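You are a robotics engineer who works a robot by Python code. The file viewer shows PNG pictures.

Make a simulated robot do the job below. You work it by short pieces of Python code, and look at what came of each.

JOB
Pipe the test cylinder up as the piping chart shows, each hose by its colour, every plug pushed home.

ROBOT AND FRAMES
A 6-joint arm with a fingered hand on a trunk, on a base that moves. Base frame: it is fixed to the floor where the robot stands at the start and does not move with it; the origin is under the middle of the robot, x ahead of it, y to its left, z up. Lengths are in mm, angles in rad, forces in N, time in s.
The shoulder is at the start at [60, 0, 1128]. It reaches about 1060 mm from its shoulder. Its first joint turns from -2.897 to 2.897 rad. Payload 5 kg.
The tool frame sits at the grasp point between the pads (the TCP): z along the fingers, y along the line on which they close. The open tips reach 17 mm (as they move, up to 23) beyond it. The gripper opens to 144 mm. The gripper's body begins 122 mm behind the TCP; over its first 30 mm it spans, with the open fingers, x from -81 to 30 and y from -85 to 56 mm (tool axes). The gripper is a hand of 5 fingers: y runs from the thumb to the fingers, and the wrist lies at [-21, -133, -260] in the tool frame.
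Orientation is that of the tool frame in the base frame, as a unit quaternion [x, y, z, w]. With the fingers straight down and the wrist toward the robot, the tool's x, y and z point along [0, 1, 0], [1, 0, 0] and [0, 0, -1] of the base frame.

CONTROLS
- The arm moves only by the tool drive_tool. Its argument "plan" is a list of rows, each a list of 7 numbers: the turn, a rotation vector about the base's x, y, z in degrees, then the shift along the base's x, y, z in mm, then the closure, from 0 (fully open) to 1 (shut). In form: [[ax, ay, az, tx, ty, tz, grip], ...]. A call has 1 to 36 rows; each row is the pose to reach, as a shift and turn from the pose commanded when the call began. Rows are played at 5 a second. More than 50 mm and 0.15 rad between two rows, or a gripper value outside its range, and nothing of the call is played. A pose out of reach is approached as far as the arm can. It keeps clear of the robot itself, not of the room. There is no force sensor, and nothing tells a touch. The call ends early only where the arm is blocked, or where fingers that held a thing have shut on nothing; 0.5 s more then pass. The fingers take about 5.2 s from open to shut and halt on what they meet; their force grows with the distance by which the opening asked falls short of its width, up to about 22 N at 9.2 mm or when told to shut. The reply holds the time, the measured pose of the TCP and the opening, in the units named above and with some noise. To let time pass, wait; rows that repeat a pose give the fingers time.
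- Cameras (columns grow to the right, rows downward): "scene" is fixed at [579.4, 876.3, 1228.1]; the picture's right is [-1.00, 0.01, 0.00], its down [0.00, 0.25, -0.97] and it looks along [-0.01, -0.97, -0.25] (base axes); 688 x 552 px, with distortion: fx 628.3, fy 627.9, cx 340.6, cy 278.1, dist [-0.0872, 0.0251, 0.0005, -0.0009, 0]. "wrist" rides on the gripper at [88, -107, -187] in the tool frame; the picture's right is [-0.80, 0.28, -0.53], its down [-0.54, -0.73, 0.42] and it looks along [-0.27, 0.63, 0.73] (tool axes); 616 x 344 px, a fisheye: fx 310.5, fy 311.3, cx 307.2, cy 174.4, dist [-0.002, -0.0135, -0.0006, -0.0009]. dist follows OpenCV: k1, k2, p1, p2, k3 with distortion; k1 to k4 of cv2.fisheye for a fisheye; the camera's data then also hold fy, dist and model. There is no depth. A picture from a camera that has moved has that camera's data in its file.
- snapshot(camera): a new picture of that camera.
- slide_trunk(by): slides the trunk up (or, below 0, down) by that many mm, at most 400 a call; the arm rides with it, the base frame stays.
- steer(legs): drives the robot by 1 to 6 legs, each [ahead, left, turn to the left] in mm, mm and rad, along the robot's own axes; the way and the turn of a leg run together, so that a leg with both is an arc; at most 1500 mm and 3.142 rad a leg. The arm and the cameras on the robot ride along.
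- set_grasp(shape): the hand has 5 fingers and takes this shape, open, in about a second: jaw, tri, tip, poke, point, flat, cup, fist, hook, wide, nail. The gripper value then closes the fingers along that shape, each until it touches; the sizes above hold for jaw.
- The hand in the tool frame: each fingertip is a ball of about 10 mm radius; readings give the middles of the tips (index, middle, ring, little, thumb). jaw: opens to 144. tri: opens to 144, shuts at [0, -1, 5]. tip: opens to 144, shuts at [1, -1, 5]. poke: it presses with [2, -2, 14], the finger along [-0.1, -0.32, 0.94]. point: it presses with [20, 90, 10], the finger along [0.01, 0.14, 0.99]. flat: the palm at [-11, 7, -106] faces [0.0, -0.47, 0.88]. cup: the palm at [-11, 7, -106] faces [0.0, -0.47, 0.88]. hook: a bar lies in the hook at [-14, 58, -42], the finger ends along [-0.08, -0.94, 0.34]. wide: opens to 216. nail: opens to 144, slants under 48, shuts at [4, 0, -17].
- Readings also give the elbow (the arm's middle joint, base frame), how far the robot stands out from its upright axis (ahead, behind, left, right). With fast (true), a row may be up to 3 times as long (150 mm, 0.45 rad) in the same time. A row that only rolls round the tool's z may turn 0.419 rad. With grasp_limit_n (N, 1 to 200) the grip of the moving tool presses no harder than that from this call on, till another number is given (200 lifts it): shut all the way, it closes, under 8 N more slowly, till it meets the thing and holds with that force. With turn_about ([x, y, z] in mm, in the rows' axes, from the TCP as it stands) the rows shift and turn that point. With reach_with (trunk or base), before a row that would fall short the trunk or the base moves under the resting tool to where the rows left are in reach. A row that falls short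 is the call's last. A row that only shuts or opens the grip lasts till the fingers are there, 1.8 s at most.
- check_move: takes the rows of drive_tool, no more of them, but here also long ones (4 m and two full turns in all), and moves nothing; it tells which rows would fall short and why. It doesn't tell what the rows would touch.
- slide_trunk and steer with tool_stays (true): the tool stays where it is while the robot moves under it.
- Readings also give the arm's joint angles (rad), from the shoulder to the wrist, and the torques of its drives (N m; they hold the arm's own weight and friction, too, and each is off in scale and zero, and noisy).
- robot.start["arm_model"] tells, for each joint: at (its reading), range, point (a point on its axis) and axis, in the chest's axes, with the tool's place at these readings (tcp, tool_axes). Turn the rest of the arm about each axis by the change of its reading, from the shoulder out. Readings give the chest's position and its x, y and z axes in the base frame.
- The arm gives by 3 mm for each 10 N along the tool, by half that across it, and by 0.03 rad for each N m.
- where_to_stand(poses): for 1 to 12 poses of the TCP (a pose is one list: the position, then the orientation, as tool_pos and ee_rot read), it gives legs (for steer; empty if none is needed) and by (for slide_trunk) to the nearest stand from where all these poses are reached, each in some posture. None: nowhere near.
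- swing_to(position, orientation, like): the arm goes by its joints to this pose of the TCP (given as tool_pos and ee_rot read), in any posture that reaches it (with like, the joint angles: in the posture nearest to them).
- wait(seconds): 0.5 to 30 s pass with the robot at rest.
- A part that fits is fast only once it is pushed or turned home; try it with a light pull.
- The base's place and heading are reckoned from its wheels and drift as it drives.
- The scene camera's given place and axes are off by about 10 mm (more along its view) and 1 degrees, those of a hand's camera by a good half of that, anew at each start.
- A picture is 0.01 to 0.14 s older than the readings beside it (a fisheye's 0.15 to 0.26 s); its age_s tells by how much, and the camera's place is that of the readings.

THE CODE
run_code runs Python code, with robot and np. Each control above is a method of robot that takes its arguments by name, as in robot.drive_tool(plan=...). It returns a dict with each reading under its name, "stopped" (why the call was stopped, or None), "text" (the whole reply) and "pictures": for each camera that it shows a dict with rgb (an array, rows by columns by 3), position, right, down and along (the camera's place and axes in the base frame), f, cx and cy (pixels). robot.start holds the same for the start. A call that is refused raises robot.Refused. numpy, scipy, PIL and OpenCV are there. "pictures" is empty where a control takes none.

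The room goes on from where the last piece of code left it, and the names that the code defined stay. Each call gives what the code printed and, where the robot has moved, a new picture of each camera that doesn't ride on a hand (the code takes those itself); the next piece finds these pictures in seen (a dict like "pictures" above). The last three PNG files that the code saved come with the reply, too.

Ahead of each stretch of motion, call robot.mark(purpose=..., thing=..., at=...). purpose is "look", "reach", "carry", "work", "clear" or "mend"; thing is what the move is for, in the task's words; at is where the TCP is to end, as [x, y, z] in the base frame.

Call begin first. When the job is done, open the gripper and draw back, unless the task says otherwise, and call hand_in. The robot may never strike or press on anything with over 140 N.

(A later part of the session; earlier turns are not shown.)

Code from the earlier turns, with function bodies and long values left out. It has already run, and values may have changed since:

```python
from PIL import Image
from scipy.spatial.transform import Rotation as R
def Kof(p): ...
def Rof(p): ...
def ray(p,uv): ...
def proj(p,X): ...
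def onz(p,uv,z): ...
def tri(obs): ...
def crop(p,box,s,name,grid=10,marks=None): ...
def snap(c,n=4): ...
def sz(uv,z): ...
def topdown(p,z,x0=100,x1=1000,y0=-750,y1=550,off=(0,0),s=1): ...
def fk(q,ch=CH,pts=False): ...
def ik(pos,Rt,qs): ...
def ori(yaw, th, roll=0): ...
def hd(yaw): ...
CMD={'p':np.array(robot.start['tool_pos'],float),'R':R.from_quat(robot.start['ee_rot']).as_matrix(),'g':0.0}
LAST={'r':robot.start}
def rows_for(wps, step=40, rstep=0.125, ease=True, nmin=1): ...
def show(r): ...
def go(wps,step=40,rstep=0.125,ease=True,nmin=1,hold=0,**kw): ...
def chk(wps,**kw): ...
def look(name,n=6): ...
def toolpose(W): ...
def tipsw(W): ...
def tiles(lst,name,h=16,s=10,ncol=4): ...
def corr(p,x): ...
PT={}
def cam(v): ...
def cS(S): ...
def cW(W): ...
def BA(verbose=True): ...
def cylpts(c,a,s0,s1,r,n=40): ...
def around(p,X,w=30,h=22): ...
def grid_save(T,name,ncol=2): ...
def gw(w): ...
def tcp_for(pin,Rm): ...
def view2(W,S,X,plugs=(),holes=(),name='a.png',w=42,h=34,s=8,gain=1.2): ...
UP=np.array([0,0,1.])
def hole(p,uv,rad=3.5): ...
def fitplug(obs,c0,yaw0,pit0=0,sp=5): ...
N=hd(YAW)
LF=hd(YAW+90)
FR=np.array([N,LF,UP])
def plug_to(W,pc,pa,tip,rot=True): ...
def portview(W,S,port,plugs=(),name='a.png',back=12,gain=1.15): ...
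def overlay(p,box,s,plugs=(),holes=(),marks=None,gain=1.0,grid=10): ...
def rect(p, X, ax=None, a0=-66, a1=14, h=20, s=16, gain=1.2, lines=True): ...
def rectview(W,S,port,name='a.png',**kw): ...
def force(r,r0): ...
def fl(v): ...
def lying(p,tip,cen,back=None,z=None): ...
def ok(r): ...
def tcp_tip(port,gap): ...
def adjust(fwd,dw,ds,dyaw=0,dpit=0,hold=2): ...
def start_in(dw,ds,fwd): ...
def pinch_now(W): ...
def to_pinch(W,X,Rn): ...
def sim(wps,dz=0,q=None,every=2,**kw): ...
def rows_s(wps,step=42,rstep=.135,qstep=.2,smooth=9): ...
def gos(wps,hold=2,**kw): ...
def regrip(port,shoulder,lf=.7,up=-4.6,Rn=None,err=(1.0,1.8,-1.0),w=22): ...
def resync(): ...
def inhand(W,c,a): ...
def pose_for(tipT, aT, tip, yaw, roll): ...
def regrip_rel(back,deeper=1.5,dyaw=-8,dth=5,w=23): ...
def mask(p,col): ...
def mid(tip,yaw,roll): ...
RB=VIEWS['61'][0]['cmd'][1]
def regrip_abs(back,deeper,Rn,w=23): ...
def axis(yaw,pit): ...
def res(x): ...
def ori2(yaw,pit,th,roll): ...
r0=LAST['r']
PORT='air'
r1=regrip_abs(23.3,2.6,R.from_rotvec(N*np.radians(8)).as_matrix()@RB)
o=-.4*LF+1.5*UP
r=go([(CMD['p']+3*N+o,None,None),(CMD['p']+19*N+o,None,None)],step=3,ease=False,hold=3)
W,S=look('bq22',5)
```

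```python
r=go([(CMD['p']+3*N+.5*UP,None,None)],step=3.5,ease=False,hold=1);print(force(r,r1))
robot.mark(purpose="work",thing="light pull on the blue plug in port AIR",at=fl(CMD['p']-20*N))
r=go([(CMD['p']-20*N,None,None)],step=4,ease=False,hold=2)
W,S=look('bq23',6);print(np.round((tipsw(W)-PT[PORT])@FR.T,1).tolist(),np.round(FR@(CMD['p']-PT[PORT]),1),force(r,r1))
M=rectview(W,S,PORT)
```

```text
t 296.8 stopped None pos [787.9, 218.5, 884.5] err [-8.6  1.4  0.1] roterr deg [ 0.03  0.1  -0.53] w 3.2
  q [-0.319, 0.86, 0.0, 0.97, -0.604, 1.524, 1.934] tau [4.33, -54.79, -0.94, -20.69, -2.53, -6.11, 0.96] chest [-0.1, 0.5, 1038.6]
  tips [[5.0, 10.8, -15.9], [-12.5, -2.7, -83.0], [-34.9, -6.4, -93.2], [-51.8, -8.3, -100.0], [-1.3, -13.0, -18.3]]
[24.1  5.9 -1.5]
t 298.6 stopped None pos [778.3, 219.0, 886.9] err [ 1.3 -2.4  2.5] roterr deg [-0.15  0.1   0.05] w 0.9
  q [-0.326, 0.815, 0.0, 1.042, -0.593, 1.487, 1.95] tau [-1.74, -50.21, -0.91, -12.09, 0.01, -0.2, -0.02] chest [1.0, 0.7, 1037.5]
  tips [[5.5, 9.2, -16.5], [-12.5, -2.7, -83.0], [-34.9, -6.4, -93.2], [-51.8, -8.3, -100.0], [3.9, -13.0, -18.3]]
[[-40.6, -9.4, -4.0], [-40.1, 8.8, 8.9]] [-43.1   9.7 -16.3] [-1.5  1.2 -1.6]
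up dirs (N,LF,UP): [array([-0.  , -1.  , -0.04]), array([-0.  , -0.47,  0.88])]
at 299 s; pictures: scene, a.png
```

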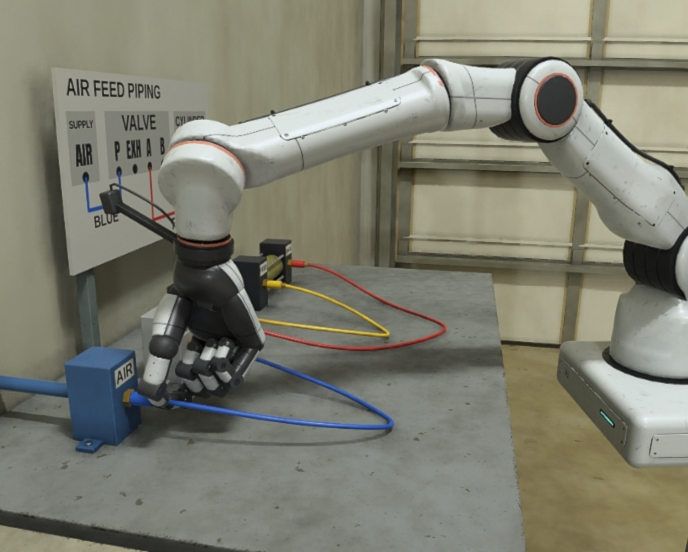

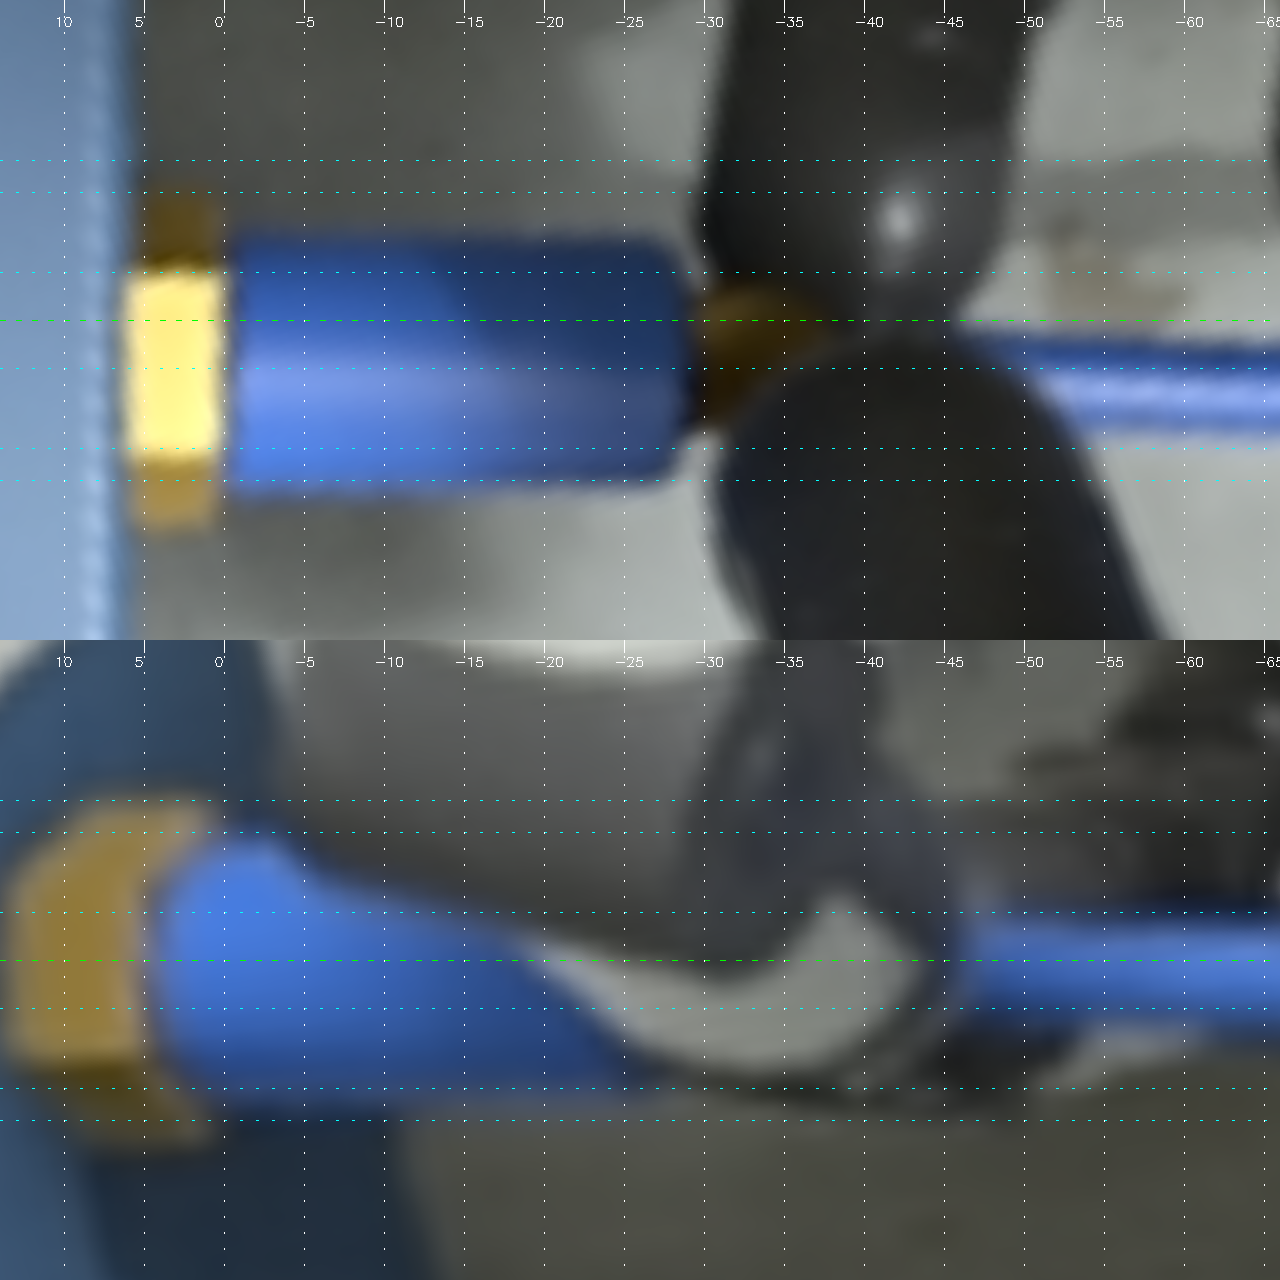

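```python
r=go([(CMD['p']-5*N-.7*UP,None,None)],step=3,ease=False,hold=2)
W,S=look('bq24',6);print(np.round((tipsw(W)-PT[PORT])@FR.T,1).tolist(),np.round(FR@(CMD['p']-PT[PORT]),1),force(r,r1))
M=rectview(W,S,PORT)
```

```text
t 299.5 stopped None pos [775.7, 219.1, 886.8] err [ 3.6 -3.4  3.1] roterr deg [ 0.01 -0.11  0.26] w 0.0
  q [-0.328, 0.801, 0.0, 1.066, -0.59, 1.47, 1.96] tau [-3.44, -47.73, -0.61, -10.48, 0.74, 1.45, -0.44] chest [2.6, 1.2, 1038.6]
  tips [[5.1, 6.8, -16.9], [-12.5, -2.7, -83.0], [-34.9, -6.4, -93.2], [-51.8, -8.3, -100.0], [4.2, -12.6, -17.9]]
[[-43.4, -8.0, -2.6], [-42.4, 8.0, 8.3]] [-48.1   9.7 -17. ] [-9.  -0.2  0.1]
up dirs (N,LF,UP): [array([ 0.  , -1.  , -0.05]), array([-0.  , -0.47,  0.88])]
at 300 s; pictures: scene, a.png
```

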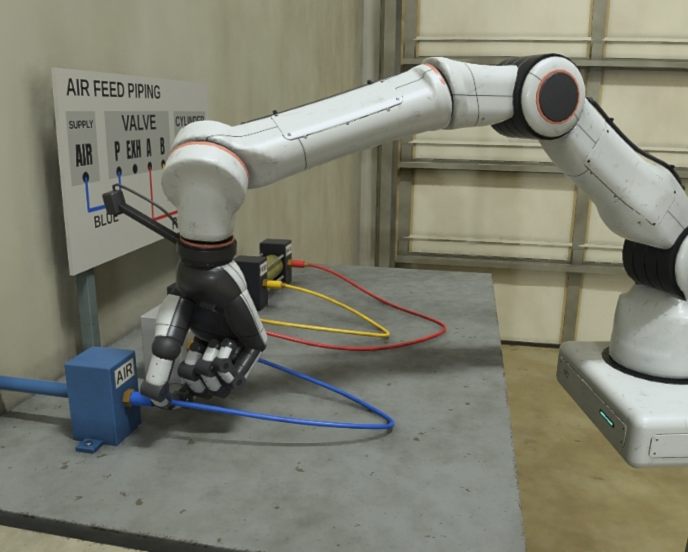

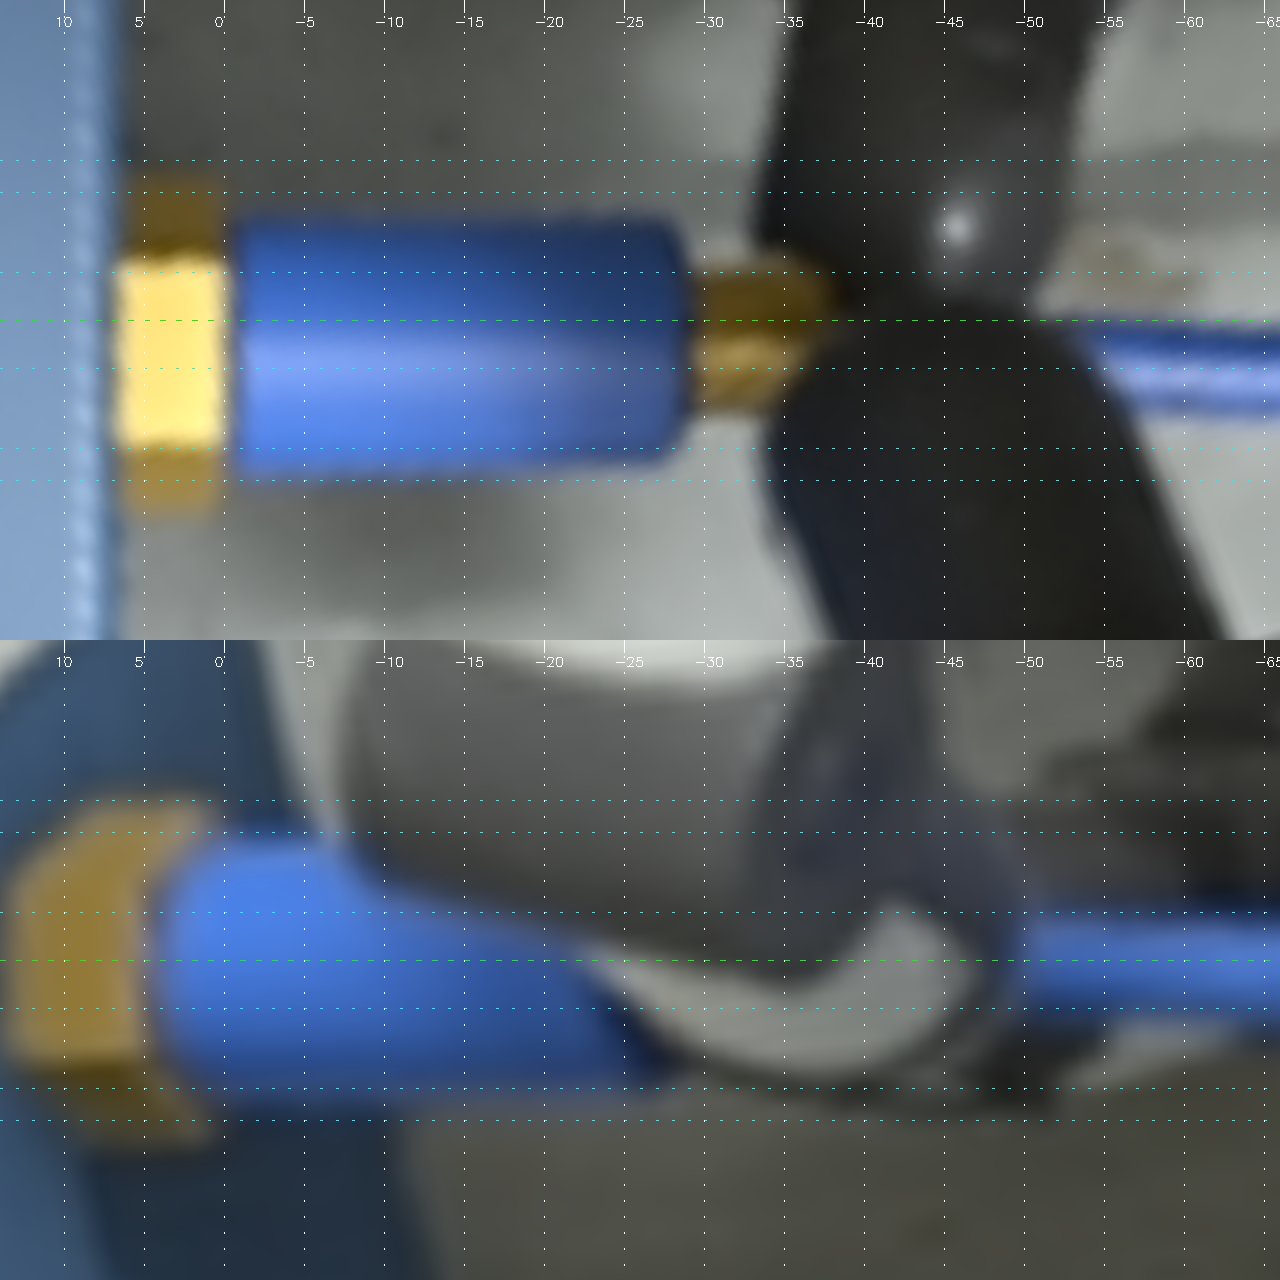

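```python
pe=np.array([640,130,1070.])
robot.mark(purpose="clear",thing="blue plug in port AIR",at=fl(pe))
r=go([(CMD['p']+3*N,None,gw(32))],hold=2)
r=gos([(CMD['p']+50*UP-10*LF-8*N,None,gw(40)),(CMD['p']+120*UP-40*LF-50*N,None,gw(75)),(pe,None,0.0)],hold=3,step=24)
W,S=look('bq25',8)
crop(255*(W['rgb']/255)**.85,(0,0,616,344),2,'a.png',grid=0)
crop(S,(50,60,470,460),3,'b.png',grid=0)
Sx=cS(S)
ims=[rect(Sx,PT[k],a0=-45,a1=15,h=16,s=9)[0] for k in('air','p','a','b','feed','back')]
Image.fromarray(np.vstack([np.hstack(ims[i:i+2]) for i in(0,2,4)])).save('c.png')
```

```text
t 300.6 stopped None pos [775.2, 221.3, 885.6] err [ 0.2 -0.6  1.9] roterr deg [-0.06  0.05  0.17] w 32.4
  q [-0.33, 0.806, 0.0, 1.061, -0.59, 1.473, 1.96] tau [-0.59, -49.22, -1.05, -12.93, -0.34, -0.62, 0.13] chest [2.4, 1.4, 1037.7]
  tips [[3.5, 26.7, -17.1], [-12.1, -5.7, -66.3], [-35.8, -8.2, -80.7], [-52.4, -11.5, -87.6], [2.8, -28.2, -18.3]]
rows 13 ik err 0.0 qmin [-0.33  0.23  0.    1.05 -0.65  1.48  1.78] qmax [-0.25  0.81  0.    1.47 -0.59  1.66  1.96] end [-0.25  0.23  0.    1.47 -0.65  1.66  1.78]
t 304.3 stopped None pos [641.6, 128.2, 1072.3] err [ 1.6 -1.8  2.3] roterr deg [-0.06  0.05  0.17] w 129.9
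  q [-0.246, 0.236, 0.0, 1.464, -0.66, 1.672, 1.77] tau [-0.6, -33.22, -0.95, -13.06, -0.43, -0.71, 0.12] chest [1.9, 1.0, 1037.7]
  tips [[0.4, 80.9, 3.5], [-12.1, -5.7, -66.3], [-36.0, -9.7, -78.9], [-52.4, -11.5, -87.6], [-0.2, -83.0, 3.6]]
at 311 s; pictures: scene, a.png, b.png, c.png
```

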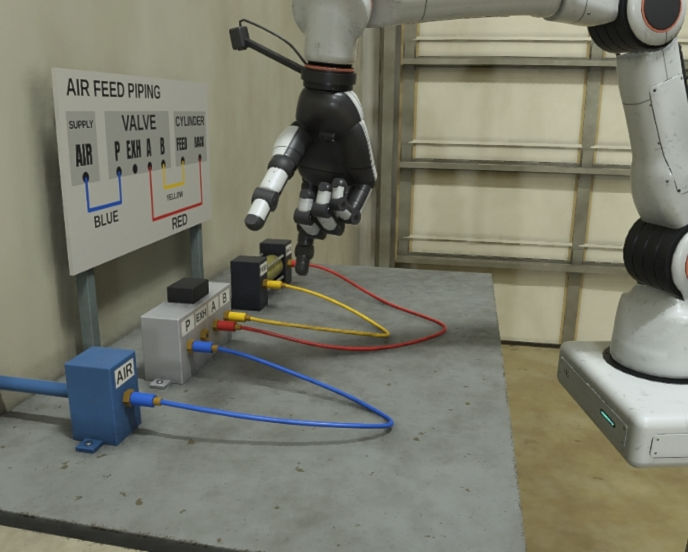

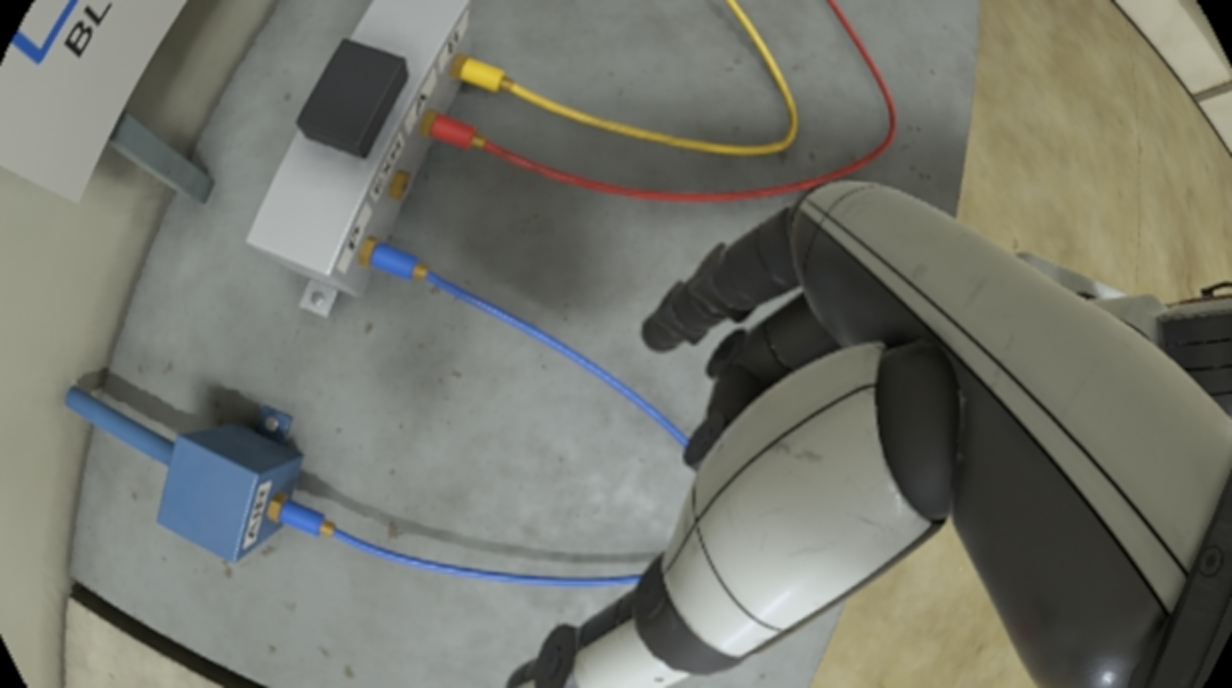

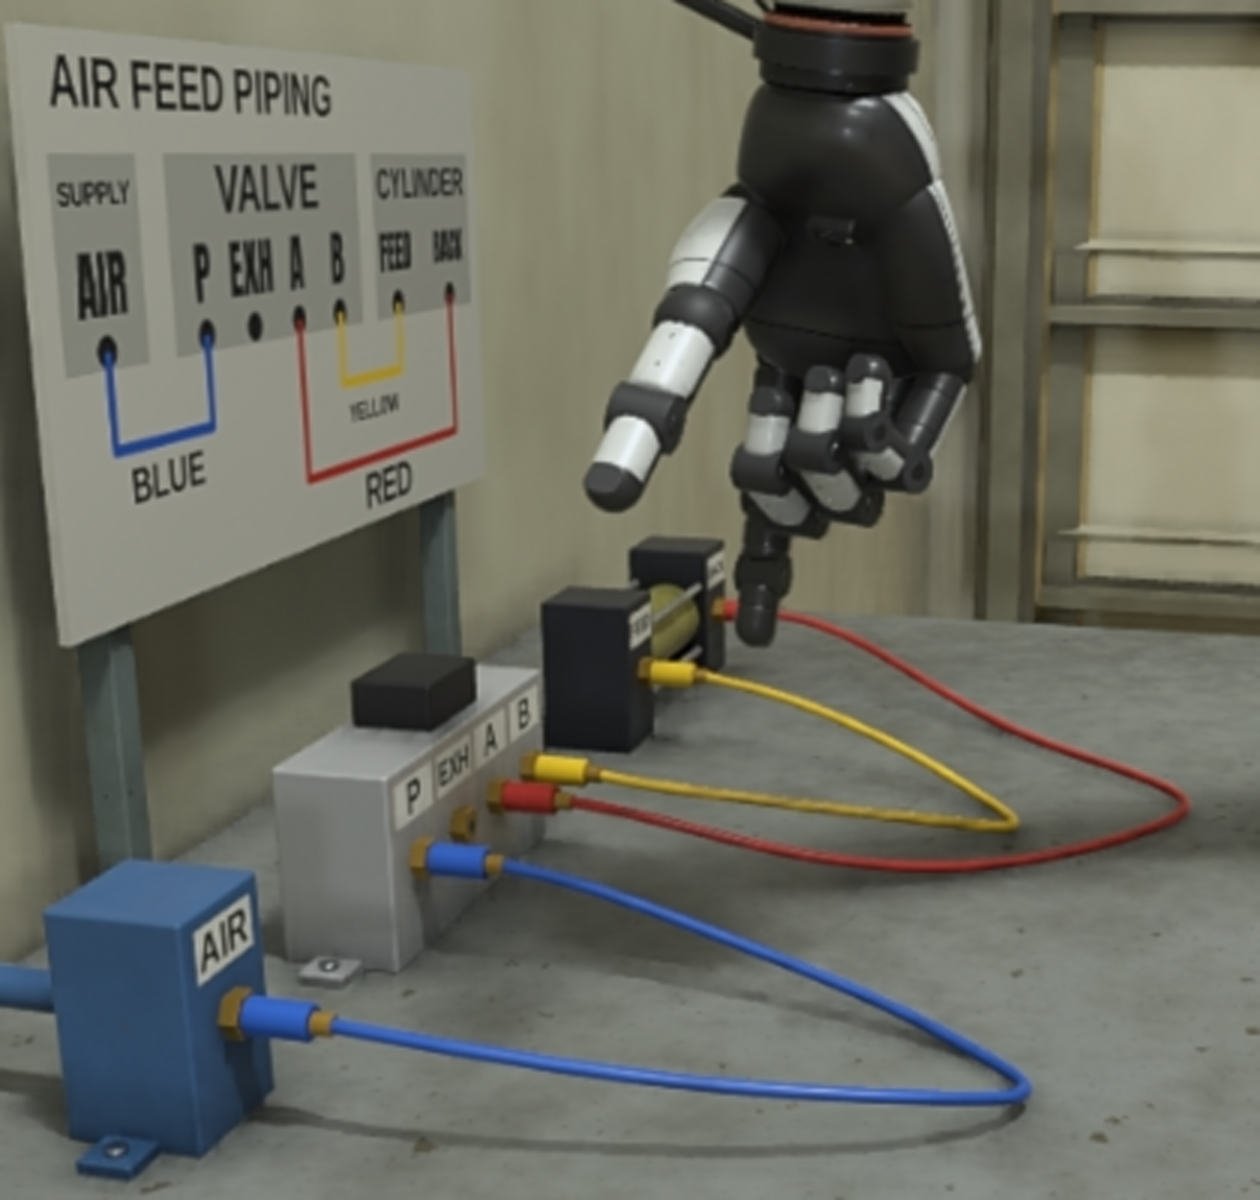

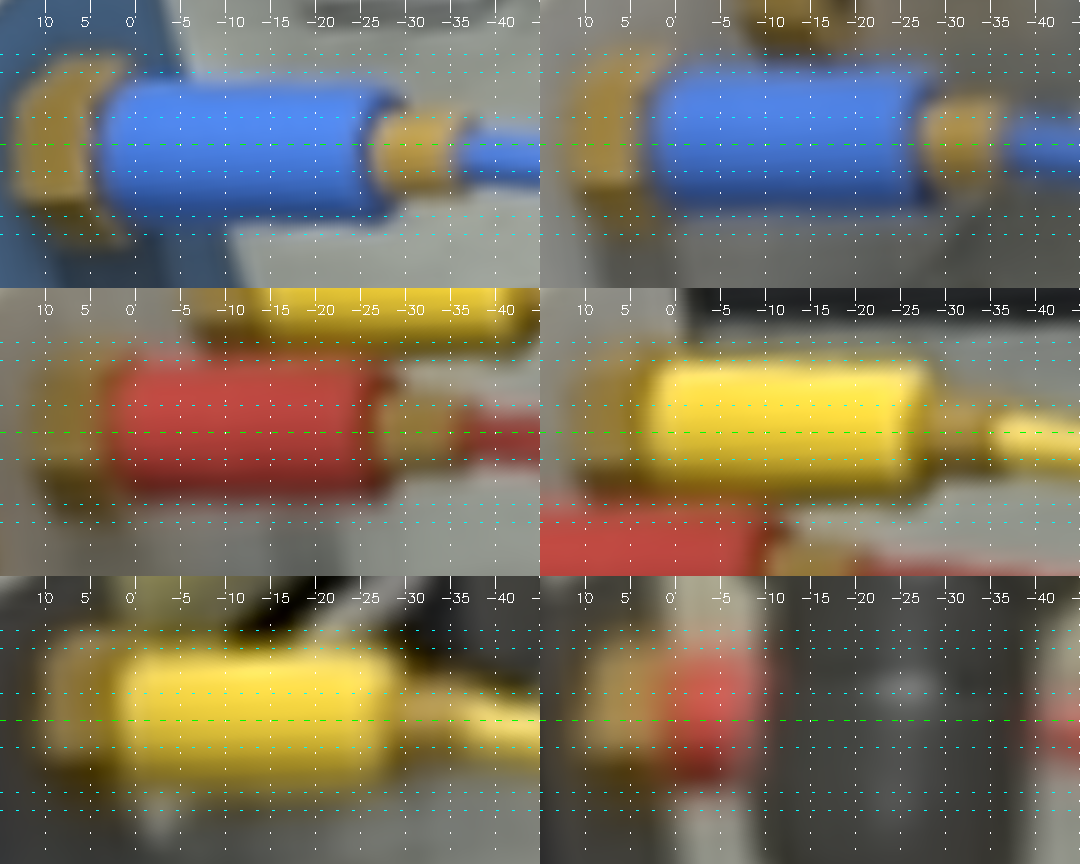

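Request:
hand_in()

```text
Handed in.
```

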